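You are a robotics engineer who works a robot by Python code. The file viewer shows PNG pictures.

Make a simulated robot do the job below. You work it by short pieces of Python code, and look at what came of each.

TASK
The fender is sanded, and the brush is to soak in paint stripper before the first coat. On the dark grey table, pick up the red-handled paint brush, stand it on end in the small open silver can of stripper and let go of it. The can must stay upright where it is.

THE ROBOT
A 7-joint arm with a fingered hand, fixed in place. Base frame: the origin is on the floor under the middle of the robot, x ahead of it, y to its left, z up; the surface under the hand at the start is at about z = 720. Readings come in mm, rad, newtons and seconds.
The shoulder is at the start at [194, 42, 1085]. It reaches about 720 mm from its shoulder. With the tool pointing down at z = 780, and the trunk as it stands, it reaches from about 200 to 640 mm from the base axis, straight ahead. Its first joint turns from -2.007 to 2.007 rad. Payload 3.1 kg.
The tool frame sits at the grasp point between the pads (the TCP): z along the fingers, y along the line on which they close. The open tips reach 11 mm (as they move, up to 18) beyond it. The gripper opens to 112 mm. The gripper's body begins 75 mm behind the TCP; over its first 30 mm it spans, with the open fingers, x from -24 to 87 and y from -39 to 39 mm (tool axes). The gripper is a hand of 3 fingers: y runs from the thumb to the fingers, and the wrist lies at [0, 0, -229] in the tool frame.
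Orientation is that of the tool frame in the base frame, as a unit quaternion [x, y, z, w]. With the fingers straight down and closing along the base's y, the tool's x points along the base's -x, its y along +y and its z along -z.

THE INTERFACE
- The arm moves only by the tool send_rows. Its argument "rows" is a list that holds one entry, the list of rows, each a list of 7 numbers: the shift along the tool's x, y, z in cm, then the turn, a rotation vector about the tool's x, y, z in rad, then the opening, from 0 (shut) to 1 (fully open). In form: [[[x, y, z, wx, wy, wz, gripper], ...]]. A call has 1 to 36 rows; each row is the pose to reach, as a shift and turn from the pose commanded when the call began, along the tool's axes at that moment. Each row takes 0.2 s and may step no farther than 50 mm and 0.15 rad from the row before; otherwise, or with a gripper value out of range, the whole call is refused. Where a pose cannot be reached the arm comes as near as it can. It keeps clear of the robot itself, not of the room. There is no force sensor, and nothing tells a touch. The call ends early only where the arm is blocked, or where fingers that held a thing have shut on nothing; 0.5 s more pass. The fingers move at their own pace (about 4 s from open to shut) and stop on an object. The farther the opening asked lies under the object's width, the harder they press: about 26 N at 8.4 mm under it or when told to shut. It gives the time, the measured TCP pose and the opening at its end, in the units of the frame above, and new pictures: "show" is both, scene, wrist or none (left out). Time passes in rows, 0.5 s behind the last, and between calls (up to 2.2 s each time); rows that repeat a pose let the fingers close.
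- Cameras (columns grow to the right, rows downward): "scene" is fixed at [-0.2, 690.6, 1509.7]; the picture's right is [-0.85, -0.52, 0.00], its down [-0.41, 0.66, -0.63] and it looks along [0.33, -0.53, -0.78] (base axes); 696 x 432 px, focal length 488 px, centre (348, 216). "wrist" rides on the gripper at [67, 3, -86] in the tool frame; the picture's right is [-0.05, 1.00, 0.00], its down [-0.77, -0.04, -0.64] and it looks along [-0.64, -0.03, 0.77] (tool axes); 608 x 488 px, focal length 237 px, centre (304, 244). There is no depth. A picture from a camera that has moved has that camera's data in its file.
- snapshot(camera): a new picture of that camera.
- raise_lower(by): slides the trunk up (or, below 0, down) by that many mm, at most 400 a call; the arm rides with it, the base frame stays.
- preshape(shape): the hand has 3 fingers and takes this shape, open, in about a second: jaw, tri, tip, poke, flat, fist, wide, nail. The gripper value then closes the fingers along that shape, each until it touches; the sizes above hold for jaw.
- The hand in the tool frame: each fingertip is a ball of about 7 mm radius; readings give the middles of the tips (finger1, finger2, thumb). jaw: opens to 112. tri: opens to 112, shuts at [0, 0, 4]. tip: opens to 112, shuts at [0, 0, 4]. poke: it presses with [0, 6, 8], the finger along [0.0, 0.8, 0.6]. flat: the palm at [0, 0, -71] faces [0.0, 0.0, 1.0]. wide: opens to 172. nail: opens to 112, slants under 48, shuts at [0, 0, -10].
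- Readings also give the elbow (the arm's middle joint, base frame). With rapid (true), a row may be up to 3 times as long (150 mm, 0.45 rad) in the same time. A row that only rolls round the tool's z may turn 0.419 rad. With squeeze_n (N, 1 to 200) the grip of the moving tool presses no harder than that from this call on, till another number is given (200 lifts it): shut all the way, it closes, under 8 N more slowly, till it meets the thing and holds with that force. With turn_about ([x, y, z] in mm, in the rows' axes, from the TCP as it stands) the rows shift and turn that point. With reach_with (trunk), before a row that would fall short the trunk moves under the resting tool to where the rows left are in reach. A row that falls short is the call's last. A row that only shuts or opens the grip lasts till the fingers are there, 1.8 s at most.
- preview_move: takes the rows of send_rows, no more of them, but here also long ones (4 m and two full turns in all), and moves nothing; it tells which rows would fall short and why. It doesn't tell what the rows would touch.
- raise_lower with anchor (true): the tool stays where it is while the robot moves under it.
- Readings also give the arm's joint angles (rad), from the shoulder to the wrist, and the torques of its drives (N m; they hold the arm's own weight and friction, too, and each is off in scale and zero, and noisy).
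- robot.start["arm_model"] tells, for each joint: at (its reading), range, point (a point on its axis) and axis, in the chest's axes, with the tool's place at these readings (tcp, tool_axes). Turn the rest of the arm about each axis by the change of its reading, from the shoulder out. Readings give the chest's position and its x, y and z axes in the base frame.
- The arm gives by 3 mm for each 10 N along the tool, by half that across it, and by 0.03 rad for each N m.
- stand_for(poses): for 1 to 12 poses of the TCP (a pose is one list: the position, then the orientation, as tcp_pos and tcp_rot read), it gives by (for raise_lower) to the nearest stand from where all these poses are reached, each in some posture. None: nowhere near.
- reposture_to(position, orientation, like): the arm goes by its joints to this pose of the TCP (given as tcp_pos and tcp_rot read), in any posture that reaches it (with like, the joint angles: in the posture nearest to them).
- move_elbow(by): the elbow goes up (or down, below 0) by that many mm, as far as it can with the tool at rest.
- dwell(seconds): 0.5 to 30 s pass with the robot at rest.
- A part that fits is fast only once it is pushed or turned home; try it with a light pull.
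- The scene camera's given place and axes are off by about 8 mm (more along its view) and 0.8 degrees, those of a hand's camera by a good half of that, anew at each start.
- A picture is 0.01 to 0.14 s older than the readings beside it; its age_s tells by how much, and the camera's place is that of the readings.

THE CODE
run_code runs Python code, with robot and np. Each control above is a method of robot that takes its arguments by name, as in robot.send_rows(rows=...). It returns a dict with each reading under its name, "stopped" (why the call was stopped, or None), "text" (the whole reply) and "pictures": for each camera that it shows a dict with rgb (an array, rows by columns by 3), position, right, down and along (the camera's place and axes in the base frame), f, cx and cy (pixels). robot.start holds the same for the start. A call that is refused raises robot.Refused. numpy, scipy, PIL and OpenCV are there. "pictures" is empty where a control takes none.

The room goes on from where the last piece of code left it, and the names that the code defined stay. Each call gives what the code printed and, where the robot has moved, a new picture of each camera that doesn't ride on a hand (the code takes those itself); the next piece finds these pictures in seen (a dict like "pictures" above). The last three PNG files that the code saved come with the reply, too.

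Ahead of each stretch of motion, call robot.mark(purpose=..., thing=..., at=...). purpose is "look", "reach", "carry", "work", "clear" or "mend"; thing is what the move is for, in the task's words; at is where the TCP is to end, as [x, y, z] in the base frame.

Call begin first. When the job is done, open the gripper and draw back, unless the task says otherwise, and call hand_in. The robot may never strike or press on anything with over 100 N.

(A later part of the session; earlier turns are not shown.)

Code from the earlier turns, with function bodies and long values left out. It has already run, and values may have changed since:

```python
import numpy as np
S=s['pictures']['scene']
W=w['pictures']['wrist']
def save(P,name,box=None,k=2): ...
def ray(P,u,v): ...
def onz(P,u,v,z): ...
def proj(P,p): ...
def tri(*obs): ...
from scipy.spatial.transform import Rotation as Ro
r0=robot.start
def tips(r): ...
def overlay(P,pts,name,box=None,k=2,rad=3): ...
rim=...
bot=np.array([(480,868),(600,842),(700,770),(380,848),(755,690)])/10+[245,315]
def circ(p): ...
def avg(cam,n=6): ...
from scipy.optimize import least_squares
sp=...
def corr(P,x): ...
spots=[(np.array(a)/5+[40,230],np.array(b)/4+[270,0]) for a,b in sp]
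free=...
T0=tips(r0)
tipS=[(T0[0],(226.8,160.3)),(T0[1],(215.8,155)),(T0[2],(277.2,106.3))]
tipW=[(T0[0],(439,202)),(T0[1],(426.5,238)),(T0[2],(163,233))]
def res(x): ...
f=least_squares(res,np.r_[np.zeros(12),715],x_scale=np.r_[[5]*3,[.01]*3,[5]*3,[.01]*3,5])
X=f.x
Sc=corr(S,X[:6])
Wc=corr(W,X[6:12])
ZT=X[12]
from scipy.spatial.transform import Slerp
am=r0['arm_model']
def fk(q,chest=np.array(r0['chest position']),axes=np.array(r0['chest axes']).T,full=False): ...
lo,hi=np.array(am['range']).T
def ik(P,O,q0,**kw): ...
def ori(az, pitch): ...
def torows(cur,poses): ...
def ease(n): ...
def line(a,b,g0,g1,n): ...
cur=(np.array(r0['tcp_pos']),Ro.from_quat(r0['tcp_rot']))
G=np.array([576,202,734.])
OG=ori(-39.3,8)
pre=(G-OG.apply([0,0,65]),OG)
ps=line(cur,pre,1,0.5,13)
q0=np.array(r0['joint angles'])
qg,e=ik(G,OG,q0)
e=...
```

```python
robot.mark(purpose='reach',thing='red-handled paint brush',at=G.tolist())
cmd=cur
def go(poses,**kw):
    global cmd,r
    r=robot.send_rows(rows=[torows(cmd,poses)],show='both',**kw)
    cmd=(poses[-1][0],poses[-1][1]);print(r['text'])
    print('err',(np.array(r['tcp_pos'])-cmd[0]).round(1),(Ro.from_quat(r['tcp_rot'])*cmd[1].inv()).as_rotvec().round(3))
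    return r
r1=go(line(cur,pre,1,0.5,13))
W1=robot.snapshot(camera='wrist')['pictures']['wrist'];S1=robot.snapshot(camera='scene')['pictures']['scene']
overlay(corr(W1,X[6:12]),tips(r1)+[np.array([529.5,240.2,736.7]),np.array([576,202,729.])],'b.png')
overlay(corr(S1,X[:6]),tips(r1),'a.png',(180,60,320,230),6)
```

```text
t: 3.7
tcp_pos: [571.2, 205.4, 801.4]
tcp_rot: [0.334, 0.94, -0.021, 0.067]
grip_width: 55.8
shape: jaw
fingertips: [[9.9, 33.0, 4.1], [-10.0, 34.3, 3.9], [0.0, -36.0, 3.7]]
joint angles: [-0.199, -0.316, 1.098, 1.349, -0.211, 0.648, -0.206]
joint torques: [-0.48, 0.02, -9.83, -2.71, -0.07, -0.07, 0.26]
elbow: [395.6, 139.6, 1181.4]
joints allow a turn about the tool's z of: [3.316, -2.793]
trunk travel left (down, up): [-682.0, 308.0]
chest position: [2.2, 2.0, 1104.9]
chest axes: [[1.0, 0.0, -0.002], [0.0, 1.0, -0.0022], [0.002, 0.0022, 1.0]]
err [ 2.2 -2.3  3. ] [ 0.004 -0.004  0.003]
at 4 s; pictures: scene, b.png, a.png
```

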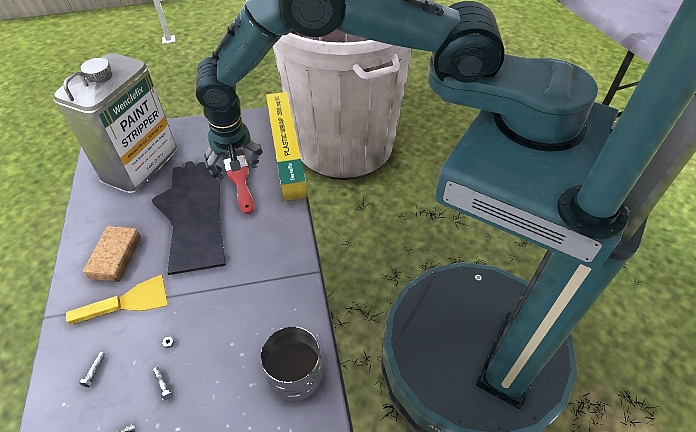

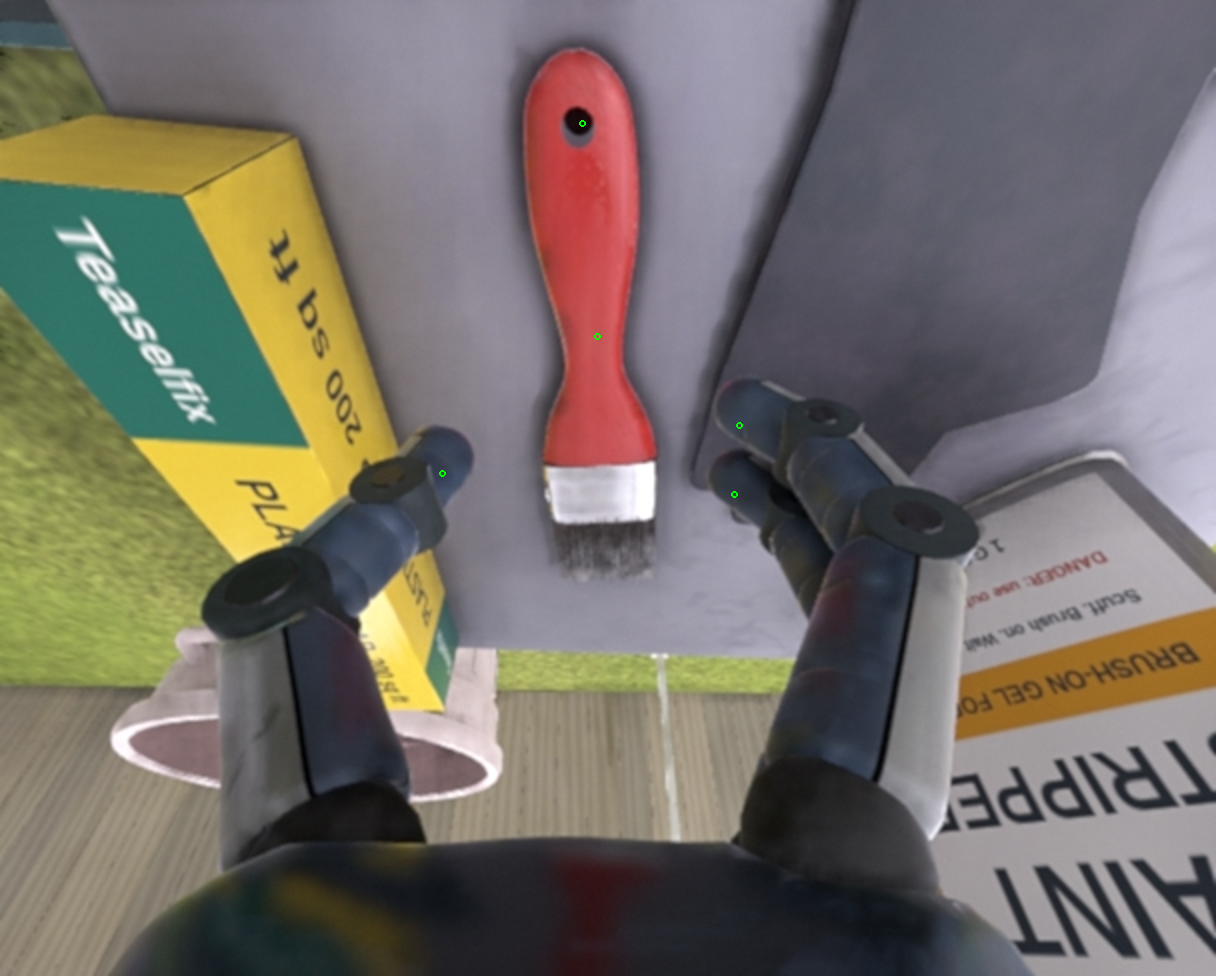

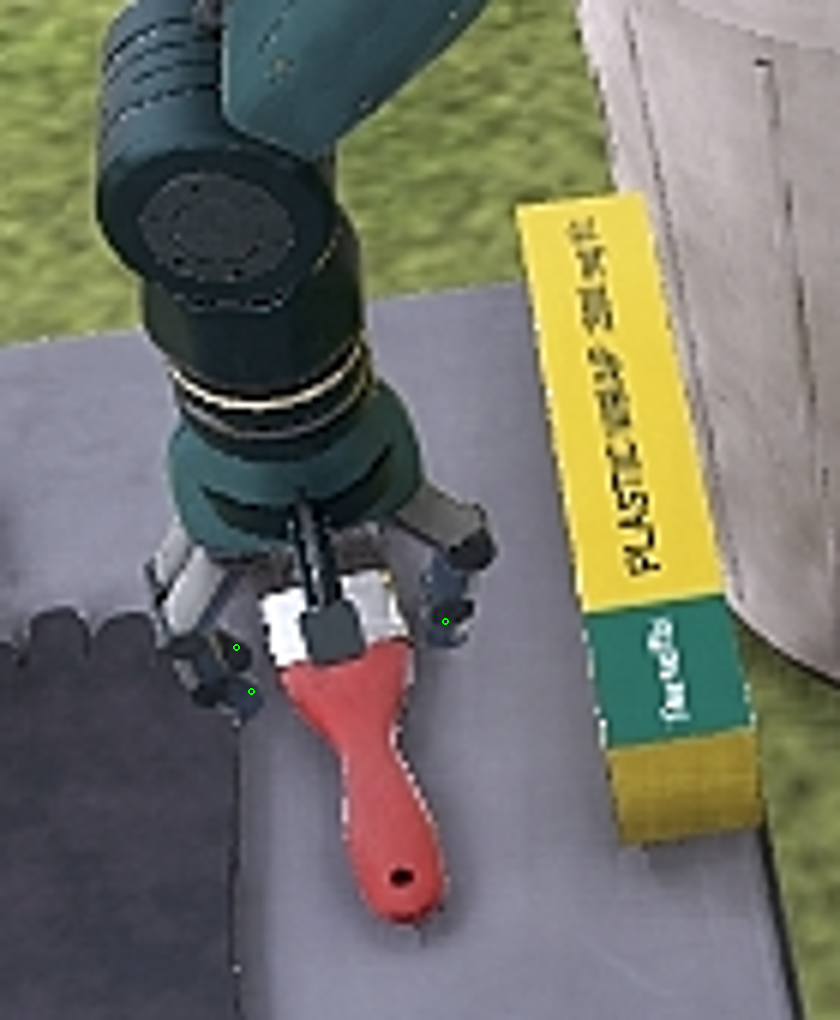

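```python
for rr,w in ((r0,W),(r1,W1),(r1,r1['pictures']['wrist'])):
    o=Ro.from_quat(rr['tcp_rot']);print(o.inv().apply(w['position']-np.array(rr['tcp_pos'])).round(1),o.inv().apply(w['along']).round(4),o.inv().apply(w['right']).round(4))
sn=robot.snapshot(camera='wrist');print(sn['text'])
W1c=corr(W1,X[6:12])
print('hole',tri((Wc,268.9,185.6),(W1c,289.3,62)),tri((Sc,246.8,206.1),(W1c,289.3,62)))
print('f1',tri((Wc,249.8,232),(W1c,327.5,231)),tri((Sc,226.3,171.3),(W1c,327.5,231)))
save(W1,'a.png',(230,10,370,310),4);save(W1,'b.png',(160,170,450,290),5)
save(W,'c.png',(110,130,490,290),4)
```

```text
[ 65.4   2.4 -86.6] [-0.636  -0.0289  0.7712] [-0.0473  0.9988 -0.0016]
[ 68.5   3.6 -86.7] [-0.6339 -0.0306  0.7728] [-0.0481  0.9988  0.    ]
[ 68.5   3.6 -86.7] [-0.6339 -0.0306  0.7728] [-0.0481  0.9988  0.    ]
taken
hole (array([529.1, 239.5, 736. ]), [0.3, 0.3]) (array([529.4, 240.1, 737.3]), [0.8, 0.8])
f1 (array([629.1, 185.5, 739.2]), [0.7, 0.7]) (array([647. , 173.5, 718.1]), [1.0, 1.0])
at 4 s; pictures: a.png, b.png, c.png
```

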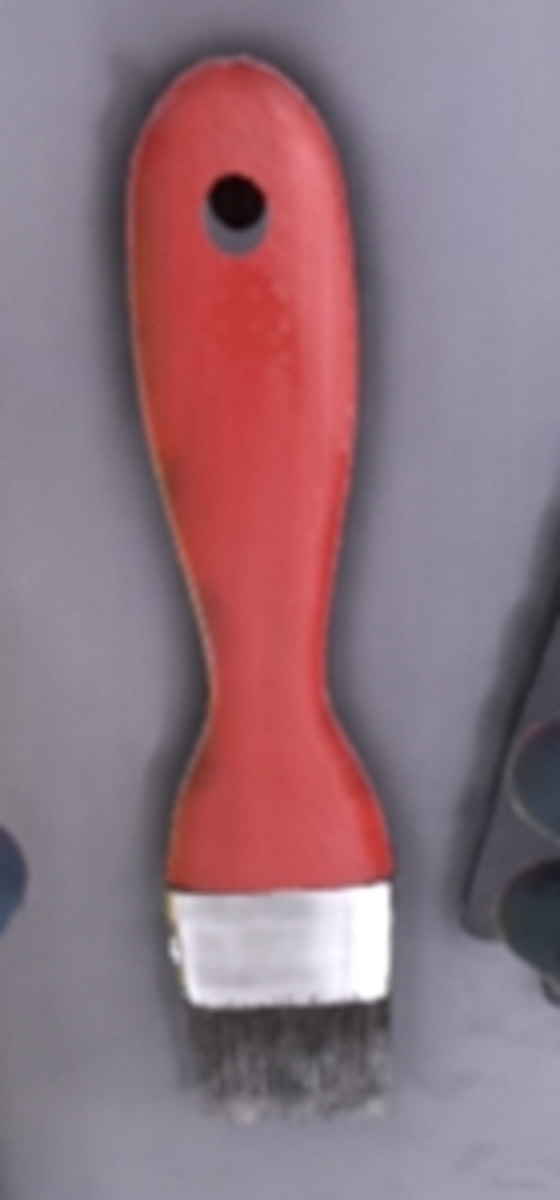

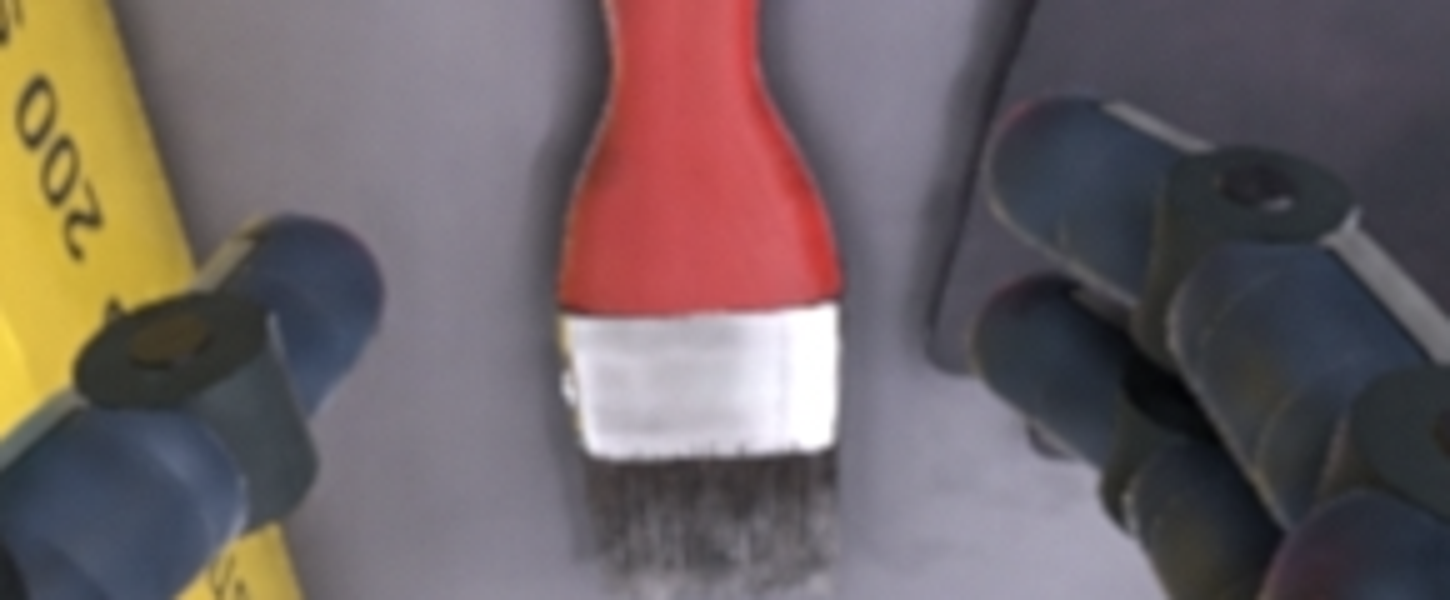

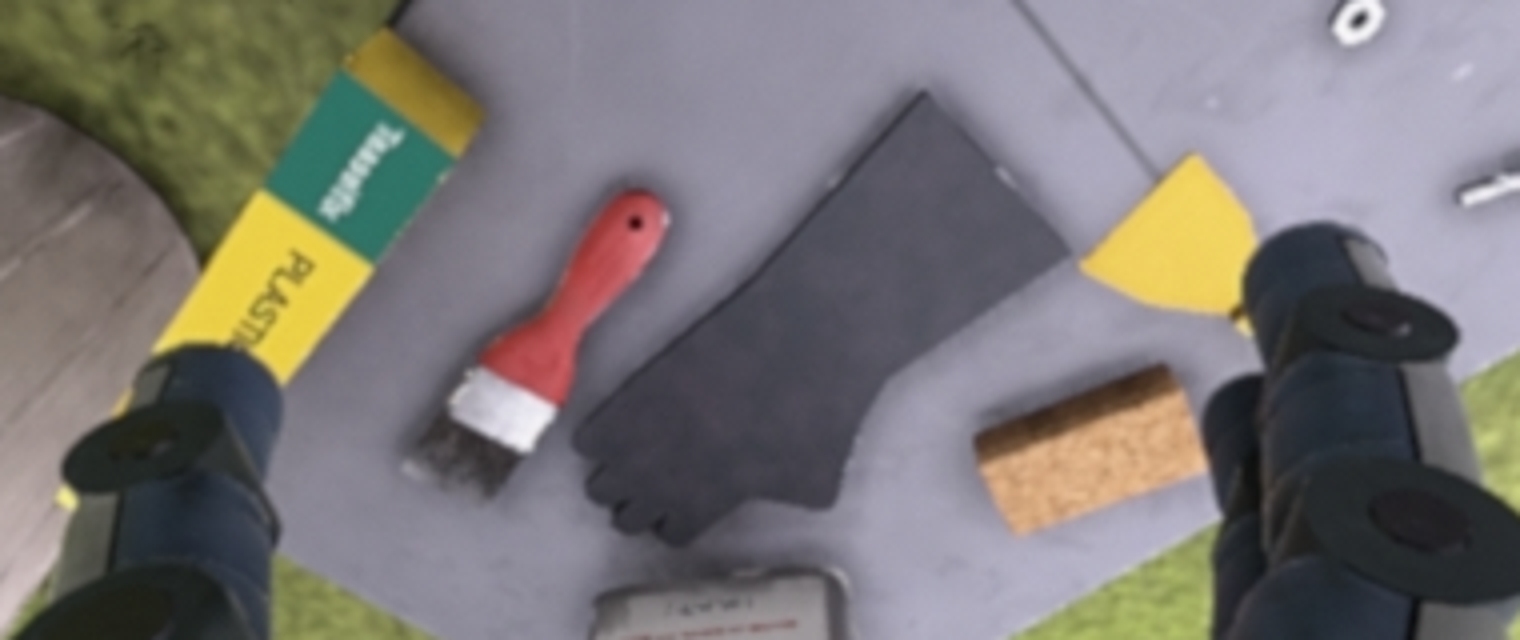

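```python
print(fk(q0)[0],fk(np.array(r1['joint angles']),np.array(r1['chest position']),np.array(r1['chest axes']).T)[0])
im=W1['rgb'].astype(float);red=(im[...,0]-im[...,2]>22)&(im[...,0]-im[...,1]>22)
dv=np.array([np.cos(np.radians(-39.3)),np.sin(np.radians(-39.3)),0]);nv=np.array([-dv[1],dv[0],0])
for v in range(26,232,7):
    u=np.where(red[v,255:335])[0]+255
    a=onz(W1c,u.min(),v+.5,729.5)-G;b=onz(W1c,u.max()+1,v+.5,729.5)-G
    print(v,round((a+b)@dv/2,1),'mid',round((a+b)@nv/2,1),'w',round((b-a)@nv,1))
for q in ((279,289),(328,289),(276,261),(327,260),(290,24),(347,240),(352,210),(372,155)):
    a=onz(W1c,*q,729.5)-G;print(q,round(a@dv,1),round(a@nv,1))
```

```text
[ 401.94487862  304.22529293 1055.16885579] [568.09020549 203.30676944 802.42742973]
26 -71.9 mid -0.9 w 8.7
33 -69.5 mid -0.9 w 16.8
40 -67.0 mid -0.9 w 21.3
47 -64.4 mid -0.9 w 25.1
54 -61.7 mid -1.1 w 26.5
61 -59.0 mid -1.1 w 28.4
68 -56.1 mid -1.1 w 29.4
75 -53.1 mid -1.1 w 29.5
82 -50.1 mid -1.1 w 30.5
89 -46.9 mid -1.4 w 31.1
96 -43.6 mid -1.4 w 31.2
103 -40.1 mid -1.4 w 31.2
110 -36.5 mid -1.7 w 31.8
117 -32.8 mid -1.4 w 31.3
124 -28.9 mid -1.7 w 30.8
131 -24.9 mid -1.4 w 29.0
138 -20.7 mid -1.7 w 28.4
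145 -16.2 mid -1.8 w 27.1
152 -11.6 mid -1.8 w 25.8
159 -6.8 mid -1.8 w 24.4
166 -1.7 mid -1.8 w 23.0
173 3.6 mid -1.8 w 21.5
180 9.1 mid -2.2 w 22.0
187 15.0 mid -1.9 w 24.0
194 21.1 mid -1.5 w 27.6
201 27.7 mid -1.1 w 33.0
208 34.5 mid -1.9 w 39.4
215 41.7 mid -1.5 w 43.8
222 49.4 mid -2.0 w 48.4
229 57.4 mid -2.9 w 49.0
(279, 289) 151.4 -32.1
(328, 289) 154.7 24.5
(276, 261) 99.6 -28.8
(327, 260) 100.8 21.9
(290, 24) -72.7 0.3
(347, 240) 72.8 39.2
(352, 210) 38.1 40.1
(372, 155) -7.5 48.3
at 4 s; pictures: none, as the robot has not moved
```

```python
def camtcp(rr,w):
    o=Ro.from_quat(rr['tcp_rot']);return w['position']-o.apply([67,3,-86.3])
off=camtcp(r1,W1)-cmd[0];print(off)
G2=G+4*dv-1.8*nv;G2[2]=733.5;OG2=ori(-40,8)
robot.mark(purpose='reach',thing='red-handled paint brush',at=G2.tolist())
r2=go(line(cmd,(G2-off,OG2),0.5,0.36,6))
W2=robot.snapshot(camera='wrist')['pictures']['wrist'];S2=robot.snapshot(camera='scene')['pictures']['scene']
W2c=corr(W2,X[6:12]);print(camtcp(r2,W2),G2)
overlay(W2c,tips(r2)+[np.array([629.1,185.5,739.2]),G2-[0,0,4]],'b.png')
overlay(corr(S2,X[:6]),tips(r2),'a.png',(190,120,290,230),8)
```

```text
[ 1.41852204 -0.90524061  3.24598318]
t: 5.2
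tcp_pos: [574.7, 196.8, 733.5]
tcp_rot: [0.339, 0.938, -0.022, 0.066]
grip_width: 40.6
shape: jaw
fingertips: [[10.0, 26.8, 4.3], [-9.8, 26.4, 4.1], [0.3, -28.5, 3.1]]
joint angles: [-0.218, -0.264, 1.344, 1.168, -0.23, 0.583, -0.206]
joint torques: [-0.81, 0.4, -9.94, -2.31, 0.02, -0.09, 0.18]
elbow: [407.5, 142.0, 1126.8]
joints allow a turn about the tool's z of: [3.316, -2.793]
trunk travel left (down, up): [-682.0, 308.0]
chest position: [2.3, 2.0, 1105.0]
chest axes: [[1.0, 0.0, -0.0021], [0.0, 1.0, -0.0022], [0.0021, 0.0022, 1.0]]
err [-1.8 -2.2  3.2] [ 0.003 -0.002  0.005]
[576.49498852 198.83446361 732.92399898] [577.95527527 198.07356413 733.5       ]
at 5 s; pictures: scene, b.png, a.png
```

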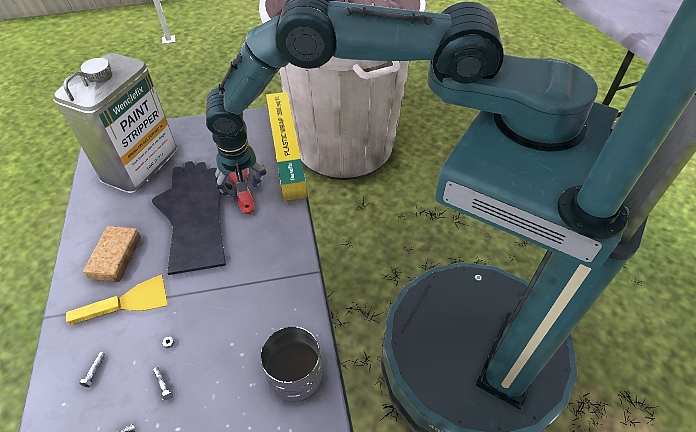

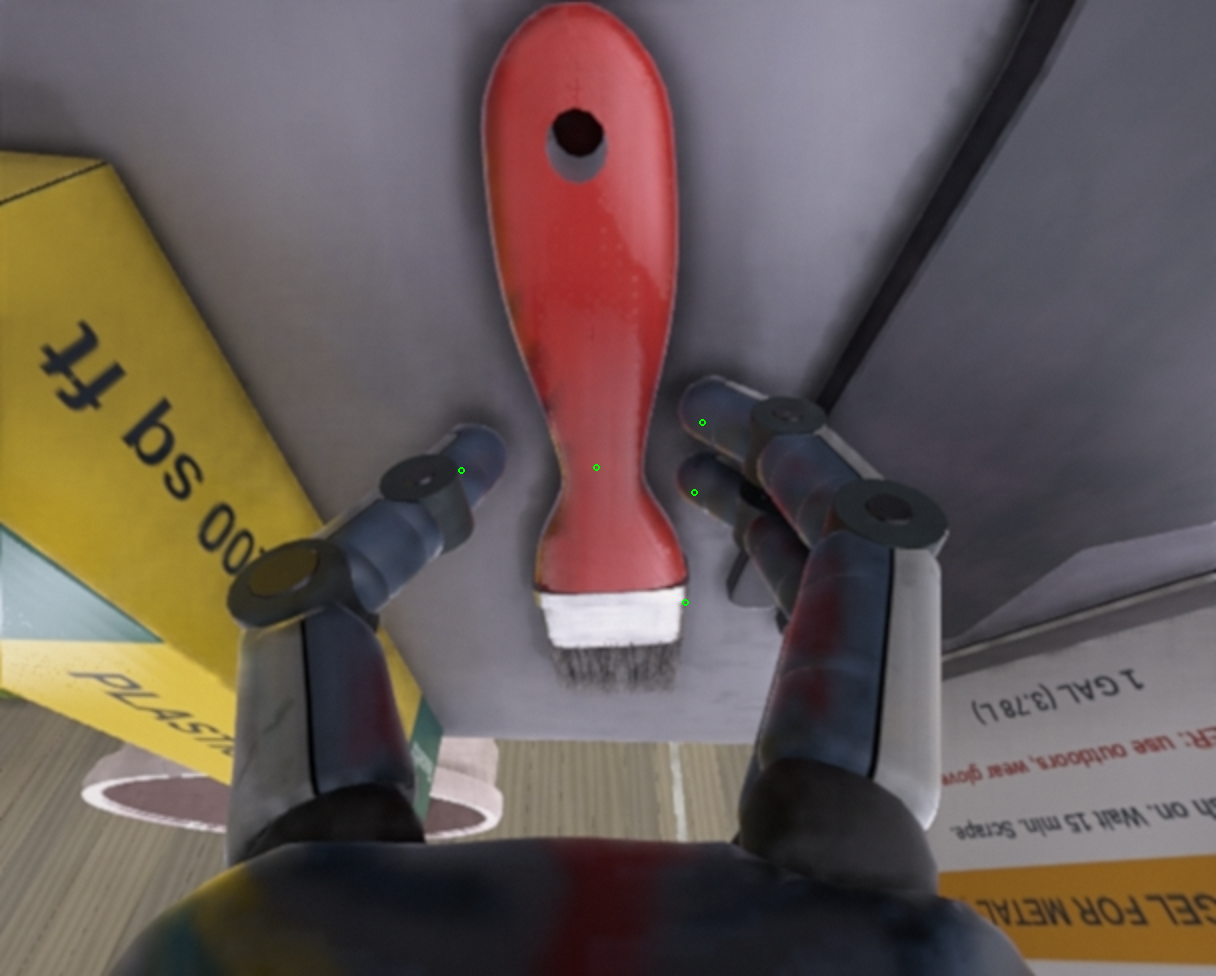

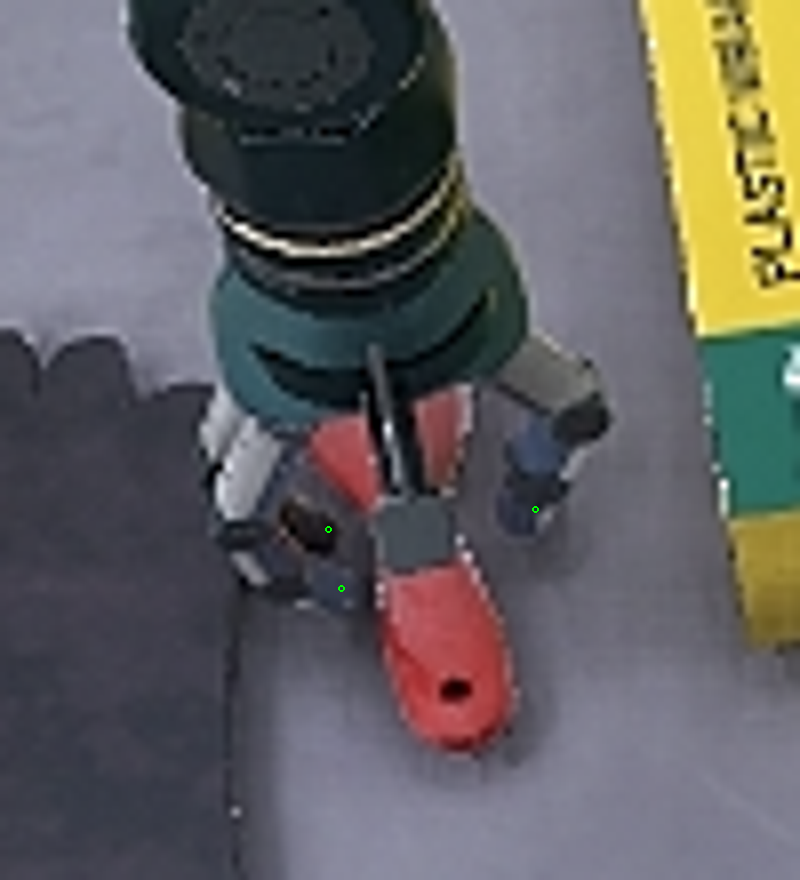

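```python
print('hole',tri((Wc,268.9,185.9),(W1c,289.1,63.5),(W2c,288.6,72.5)))
print('hole size ratio',31/16.6, 'dist W1',np.linalg.norm(W1c['position']-[529,240,736]),(np.array([529,240,736])-W1c['position'])@W1c['along'],(np.array([529,240,736])-W2c['position'])@W2c['along'])
print('box corner',tri((Wc,231,159.5),(W1c,148.5,68.5),(W2c,54.5,80.5)))
print('f1',tri((Wc,249.8,232),(W1c,327.5,230.5),(W2c,343,292.5)))
im=W2['rgb'].astype(float);red=(im[...,0]-im[...,2]>18)&(im[...,0]-im[...,1]>18)
for z in (726,729.5,733):
  out=[]
  for v in range(70,280,15):
    u=np.where(red[v,230:(345 if v<170 or v>260 else 335)])[0]+230
    a=onz(W2c,u.min(),v+.5,z)-G;b=onz(W2c,u.max()+1,v+.5,z)-G
    out.append((float(round((a+b)@dv/2)),float(round((b-a)@nv,1))))
  print(z,out)
```

```text
hole (array([529.7, 239.5, 735.9]), [0.2, 0.8, 0.6])
hole size ratio 1.8674698795180722 dist W1 143.00037932252528 113.0231189098315 59.32788326438429
box corner (array([483. , 178.1, 718.7]), [2.2, 1.2, 2.1])
f1 (array([636.9, 181.4, 728.8]), [1.1, 1.4, 0.5])
726 [(-58.0, 27.6), (-55.0, 28.7), (-51.0, 29.9), (-46.0, 30.6), (-42.0, 31.3), (-36.0, 31.0), (-31.0, 30.0), (-25.0, 28.8), (-18.0, 26.3), (-10.0, 23.0), (-1.0, 21.7), (9.0, 20.7), (20.0, 25.9), (33.0, 36.3)]
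729.5 [(-59.0, 26.4), (-55.0, 27.5), (-52.0, 28.6), (-48.0, 29.3), (-43.0, 29.9), (-38.0, 29.7), (-33.0, 28.7), (-27.0, 27.6), (-20.0, 25.2), (-13.0, 22.1), (-4.0, 20.8), (5.0, 19.8), (16.0, 24.8), (29.0, 34.8)]
733 [(-60.0, 25.3), (-56.0, 26.3), (-53.0, 27.4), (-49.0, 28.0), (-44.0, 28.6), (-40.0, 28.4), (-35.0, 27.4), (-29.0, 26.3), (-22.0, 24.0), (-15.0, 21.1), (-7.0, 19.9), (2.0, 18.9), (12.0, 23.7), (24.0, 33.3)]
at 5 s; pictures: none, as the robot has not moved
```

```python
r3=go([(cmd[0],cmd[1],0.0)])
W3=robot.snapshot(camera='wrist')['pictures']['wrist'];save(W3,'b.png')
```

```text
t: 6.9
tcp_pos: [574.6, 196.8, 733.5]
tcp_rot: [0.339, 0.938, -0.022, 0.066]
grip_width: 18.8
shape: jaw
fingertips: [[10.0, 16.3, 3.8], [-10.7, 14.7, 4.1], [0.4, -15.4, 4.0]]
joint angles: [-0.218, -0.264, 1.342, 1.171, -0.232, 0.581, -0.206]
joint torques: [-0.9, 0.26, -9.97, -2.61, -0.06, 0.03, 0.26]
elbow: [407.5, 142.0, 1126.8]
joints allow a turn about the tool's z of: [3.316, -2.793]
trunk travel left (down, up): [-682.0, 308.0]
chest position: [2.3, 2.0, 1104.9]
chest axes: [[1.0, 0.0, -0.0021], [0.0, 1.0, -0.0022], [0.0021, 0.0022, 1.0]]
err [-1.9 -2.2  3.2] [ 0.003 -0.002  0.005]
at 7 s; pictures: scene, b.png
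```

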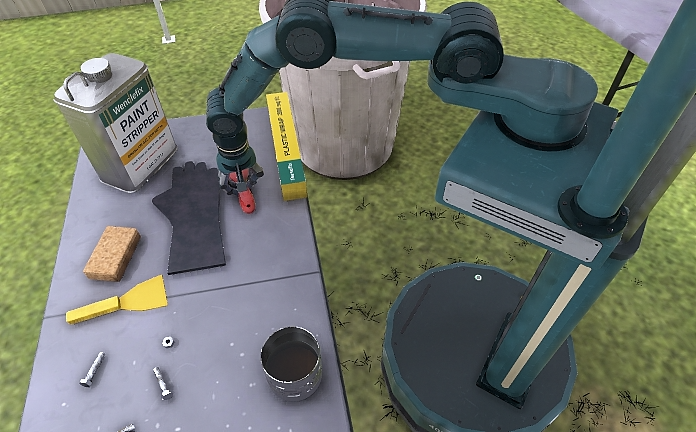

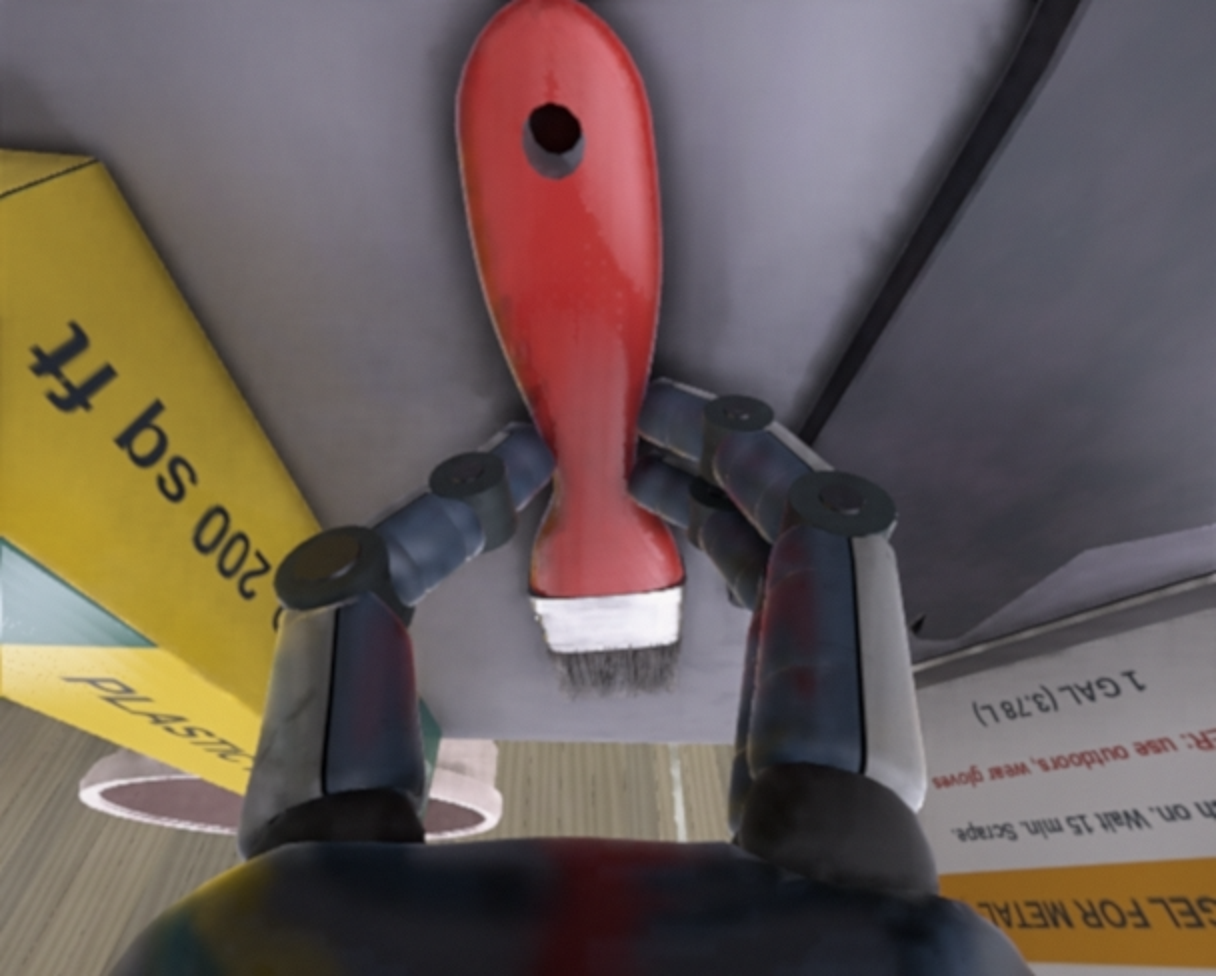

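```python
robot.mark(purpose='carry',thing='red-handled paint brush',at=[243,473,872])
r4=go(line(cmd,(cmd[0]+[-12,10,90],cmd[1]),0,0,6))
W4=robot.snapshot(camera='wrist')['pictures']['wrist'];save(W4,'b.png')
```

```text
t: 8.4
tcp_pos: [563.8, 207.1, 823.8]
tcp_rot: [0.339, 0.938, -0.022, 0.065]
grip_width: 18.6
shape: jaw
fingertips: [[10.0, 16.3, 3.8], [-9.8, 12.7, 3.7], [0.2, -14.8, 2.6]]
joint angles: [-0.201, -0.325, 1.016, 1.408, -0.206, 0.674, -0.195]
joint torques: [-1.02, 0.54, -9.38, -3.37, -0.01, 0.07, 0.17]
elbow: [384.7, 136.4, 1201.3]
joints allow a turn about the tool's z of: [3.316, -2.793]
trunk travel left (down, up): [-682.0, 308.0]
chest position: [2.2, 2.0, 1104.9]
chest axes: [[1.0, 0.0, -0.002], [0.0, 1.0, -0.0022], [0.002, 0.0022, 1.0]]
err [-0.7 -1.9  3.5] [ 0.004 -0.     0.005]
at 8 s; pictures: scene, b.png
```

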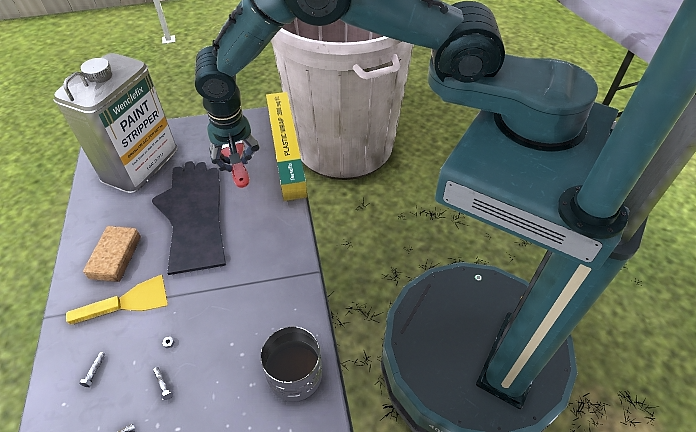

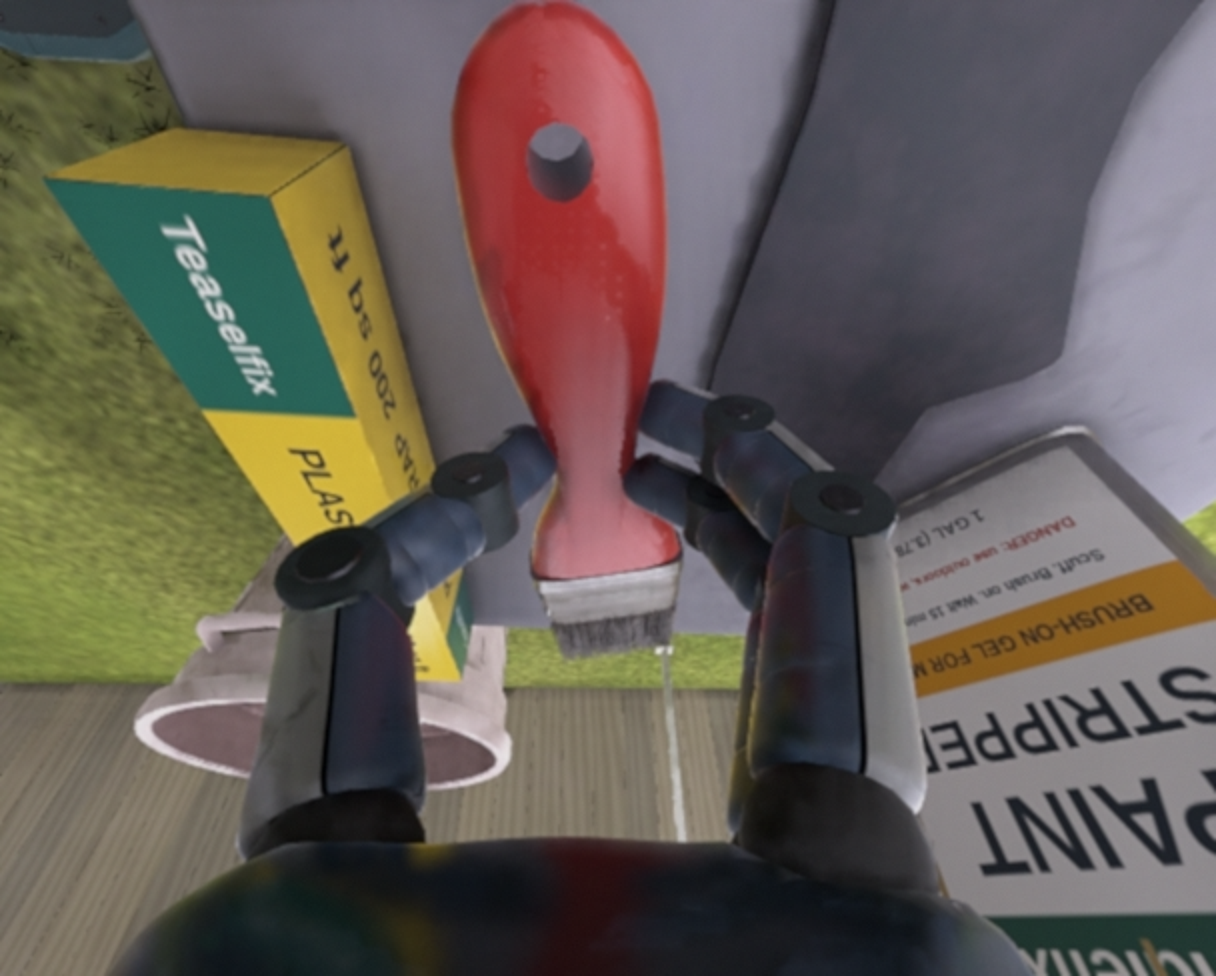

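```python
# wrist camera in tool frame
o=Ro.from_quat(r1['tcp_rot'])
WT=dict(position=np.array([67,3,-86.3]),right=o.inv().apply(W1['right']),down=o.inv().apply(W1['down']),along=o.inv().apply(W1['along']),f=W1['f'],cx=304.,cy=244.)
WT=corr(WT,X[6:12]);WT['position']=WT['position']+[-2,-0.5,0]
for t in r4['fingertips']: print(proj(WT,t)*2)
# brush model: x to bristles (origin at neck), y width (to fingers), z up
BM=np.array([[-63.5,0,7],[53.5,-24.5,2],[53.5,24.5,2],[148,-27,0],[148,27,0],[-76,0,1],[1,-10,0],[1,10,0]],float)
def fitb(px,extra=None):
    def rs(x):
        R=Ro.from_rotvec(x[3:])*Ro.from_euler('y',180,degrees=True);P=R.apply(BM)+x[:3]
        out=[(proj(WT,p)-np.array(q)/2) for p,q in zip(P,px) if q is not None]
        out.append([(x[2]-4)/1.5])
        if extra: out+=extra(P)
        return np.concatenate(out)
    f=least_squares(rs,np.zeros(6));x=f.x
    R=Ro.from_rotvec(x[3:])*Ro.from_euler('y',180,degrees=True)
    print('pos',x[:3].round(1),'rot',np.degrees(x[3:]).round(1),'tip',(R.apply([148,0,0])+x[:3]).round(1),'res',f.fun.round(1))
    return x[:3],R
fitb([(577,145),(535,589),(686,583),(561,688),(677,686),(574,2),(561,470),(643,470)])
fitb([(554,141),(531,594),(684,583),(561,694),(678,689),None,(556,470),(634,470)])
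bp,bR=fitb([(560,162),(532,577),(681,555),(562,658),(672,644),(545,2),(557,475),(623,475)])
```

```text
[669.1509254  416.36328312]
[651.5126738  487.96990814]
[532.12532018 461.52592132]
pos [-2.6  1.2  4.2] rot [0.1 8.8 0.5] tip [-1.488e+02 -1.000e-01  2.700e+01] res [ 0.9  1.2 -0.8  0.3  1.2  1.5 -0.5 -0.1 -0.8 -0.1 -1.2 -0.4 -0.1 -0.7
  1.2 -2.   0.2]
pos [-2.1 -0.7  3.5] rot [ 1.3  8.3 -0.6] tip [-148.5    0.7   24.8] res [ 0.1  0.6 -0.6  0.2  1.   1.5  0.1 -0.1 -0.2 -0.4 -2.   0.1  1.5 -2.4
 -0.3]
pos [-1.5 -0.7  3.2] rot [ 5.8 15.5 -0.7] tip [-144.2   -1.1   42.6] res [ 0.6  2.9 -1.1  1.8  0.2  3.5 -1.2  0.1 -1.1  0.1 -1.5 -0.6 -2.8 -1.8
  6.8 -6.7 -0.5]
at 8 s; pictures: none, as the robot has not moved
```

```python
AZ=128;uu=np.array([np.cos(np.radians(AZ)),np.sin(np.radians(AZ)),0])
OP=ori(AZ-180,-(90-16.5-8))
tipT=bR.apply([148,0,0])+bp
CAN=np.array([243,473,0.])
tgt=CAN+6*uu+[0,0,828]-OP.apply(tipT)
off=np.array([0,-1,3.3])
ps=line(cmd,(tgt-off,OP),0,0,22)
z0=cmd[0][2];z1=ps[-1][0][2]
ps=[(np.r_[p[:2],z0+(z1-z0)*(1-(1-s)**2)],o,g) for (p,o,g),s in zip(ps,ease(22))]
for p,o,g in ps[::3]: print(p.round(),(p+o.apply(tipT)).round(),(p+o.apply([0,0,-229])).round())
print([onz(Wc,*q,720).round() for q in ((258,278),(322,273))],tri((Sc,95,110),(Wc,328,365)))
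print(robot.preview_move(rows=[torows(cmd,ps)])['text'])
```

```text
[563. 210. 822.] [676. 114. 799.] [ 539.  230. 1049.]
[538. 232. 844.] [648. 136. 807.] [ 530.  236. 1072.]
[487. 275. 883.] [587. 183. 818.] [ 509.  247. 1109.]
[420. 332. 924.] [503. 252. 827.] [ 479.  262. 1133.]
[348. 393. 954.] [408. 332. 830.] [ 441.  282. 1131.]
[285. 446. 969.] [321. 407. 828.] [ 400.  305. 1107.]
[242. 483. 973.] [261. 460. 826.] [ 368.  324. 1080.]
[227. 496. 974.] [239. 479. 825.] [ 356.  332. 1069.]
[array([792., 172., 720.]), array([781., 338., 720.])] (array([750.4, 334.9, 960. ]), [0.1, 0.1])
every row is in reach
fingertips at the last pose, as now bent (base frame): [[234.0, 509.0, 983.0], [237.0, 501.0, 965.0], [214.0, 485.0, 975.0]]
at 8 s; pictures: scene
```

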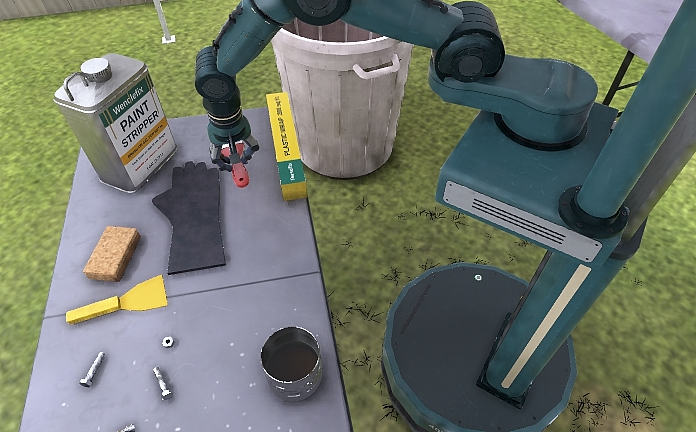

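```python
ps=[(p+[0,0,7*s],o,g) for (p,o,g),s in zip(ps,ease(22))]
r5=go(ps)
W5=robot.snapshot(camera='wrist')['pictures']['wrist'];S5=robot.snapshot(camera='scene')['pictures']['scene']
W5c=corr(W5,X[6:12])
def bpts(rr,w): return camtcp(rr,w)+Ro.from_quat(rr['tcp_rot']).apply(bR.apply(BM)+bp)
ring=[CAN+[45*np.cos(a),45*np.sin(a),800] for a in np.linspace(0,6.28,16)]
overlay(W5c,list(bpts(r5,W5))+ring,'b.png')
overlay(corr(S5,X[:6]),list(bpts(r5,W5))+tips(r5),'a.png',(200,210,350,410),6)
```

```text
t: 13.2
tcp_pos: [226.1, 494.7, 981.5]
tcp_rot: [0.366, 0.756, 0.238, -0.488]
grip_width: 18.6
shape: jaw
fingertips: [[10.0, 16.3, 3.8], [-9.8, 12.7, 3.7], [0.2, -14.8, 2.6]]
joint angles: [-0.291, -0.775, 0.742, 1.866, 1.688, 1.007, -0.99]
joint torques: [-0.51, 0.25, -8.47, -2.93, 0.46, 0.71, 0.18]
elbow: [281.6, 202.5, 1257.0]
joints allow a turn about the tool's z of: [4.014, -3.142]
trunk travel left (down, up): [-682.0, 308.0]
chest position: [0.4, 3.2, 1105.4]
chest axes: [[1.0, 0.0, -0.0012], [0.0, 1.0, -0.0029], [0.0012, 0.0029, 1.0]]
err [-1.1 -1.2  0.9] [0.005 0.001 0.004]
at 13 s; pictures: scene, b.png, a.png
```

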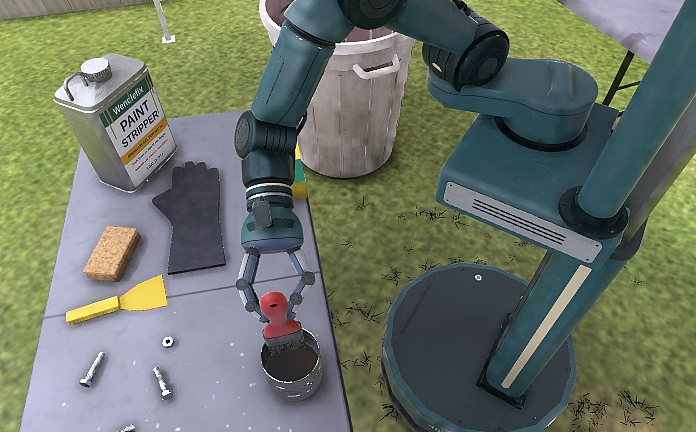

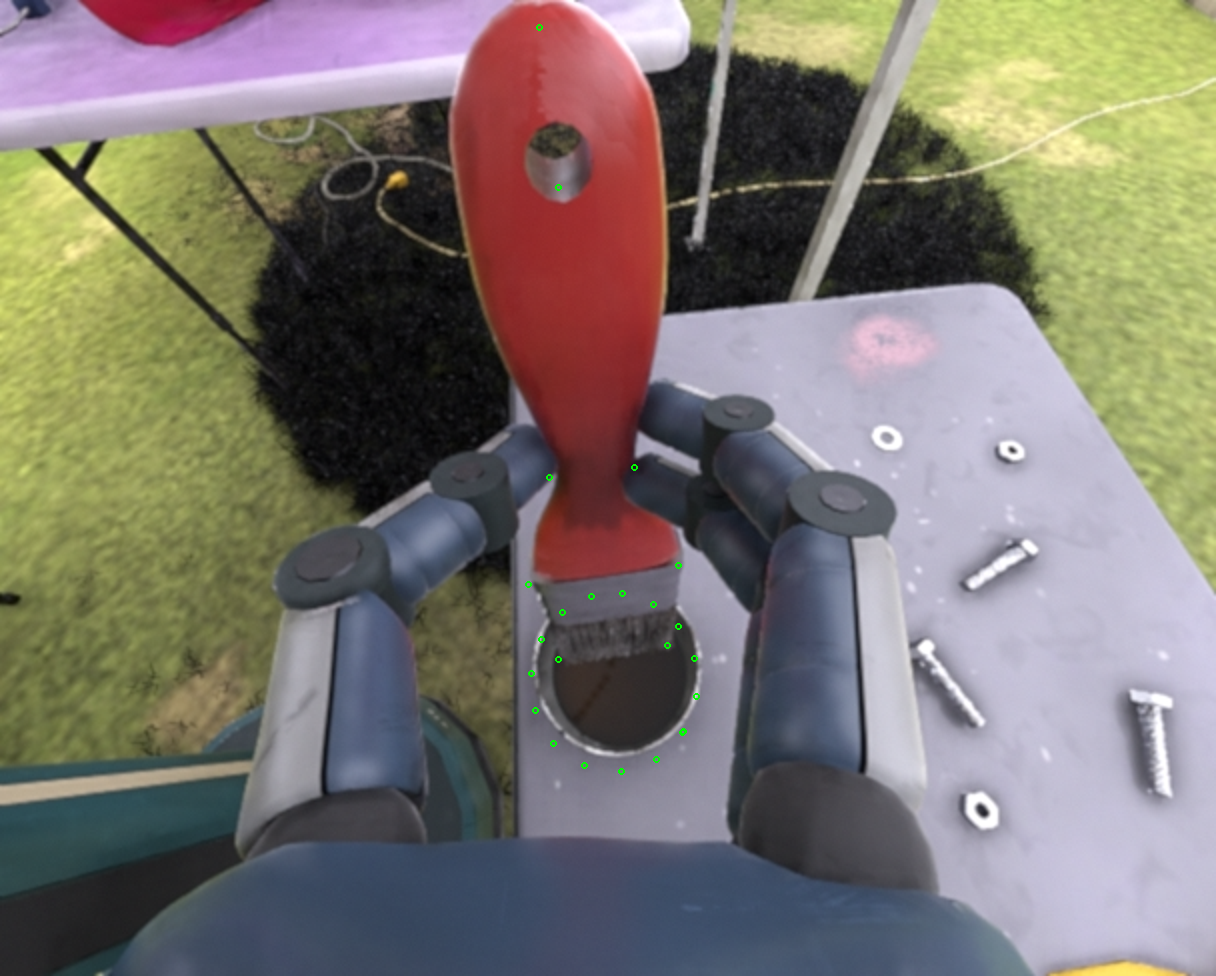

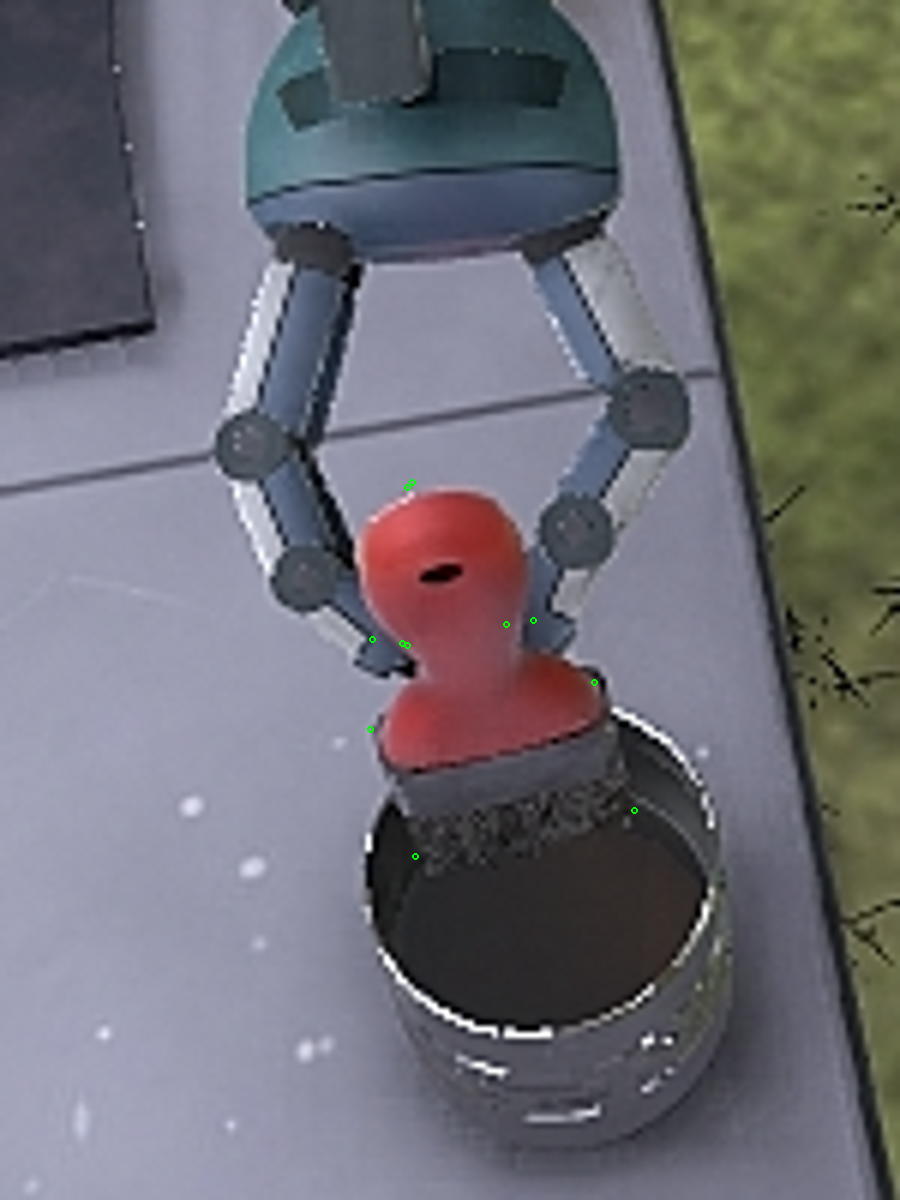

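```python
SP=[onz(Sc,*a,ZT) for a,b in spots]
extra_s=[np.array(a)/5+[40,230] for a in ((1055,775),(1386,526),(1072,770))]
SP2=[onz(Sc,*a,ZT) for a in extra_s]
overlay(W5c,SP+SP2,'b.png',(240,260,400,430),7)
overlay(W5c,SP+SP2,'c.png',(420,200,608,430),5)
for p in SP+SP2: print(proj(W5c,p).round(1))
```

```text
[305.7 451.3]
[338.8 416.1]
[361.3 409.8]
[393.2 395.1]
[376.7 376.6]
[400.5 340.4]
[400.9 323.3]
[500.9 472. ]
[520.6 380.6]
[578.9 330.6]
[430.3 291.4]
[453.6 296.7]
[518.2 299.9]
[359.5 332.7]
[276.9 396.6]
[355.7 333.5]
at 13 s; pictures: b.png, c.png
```

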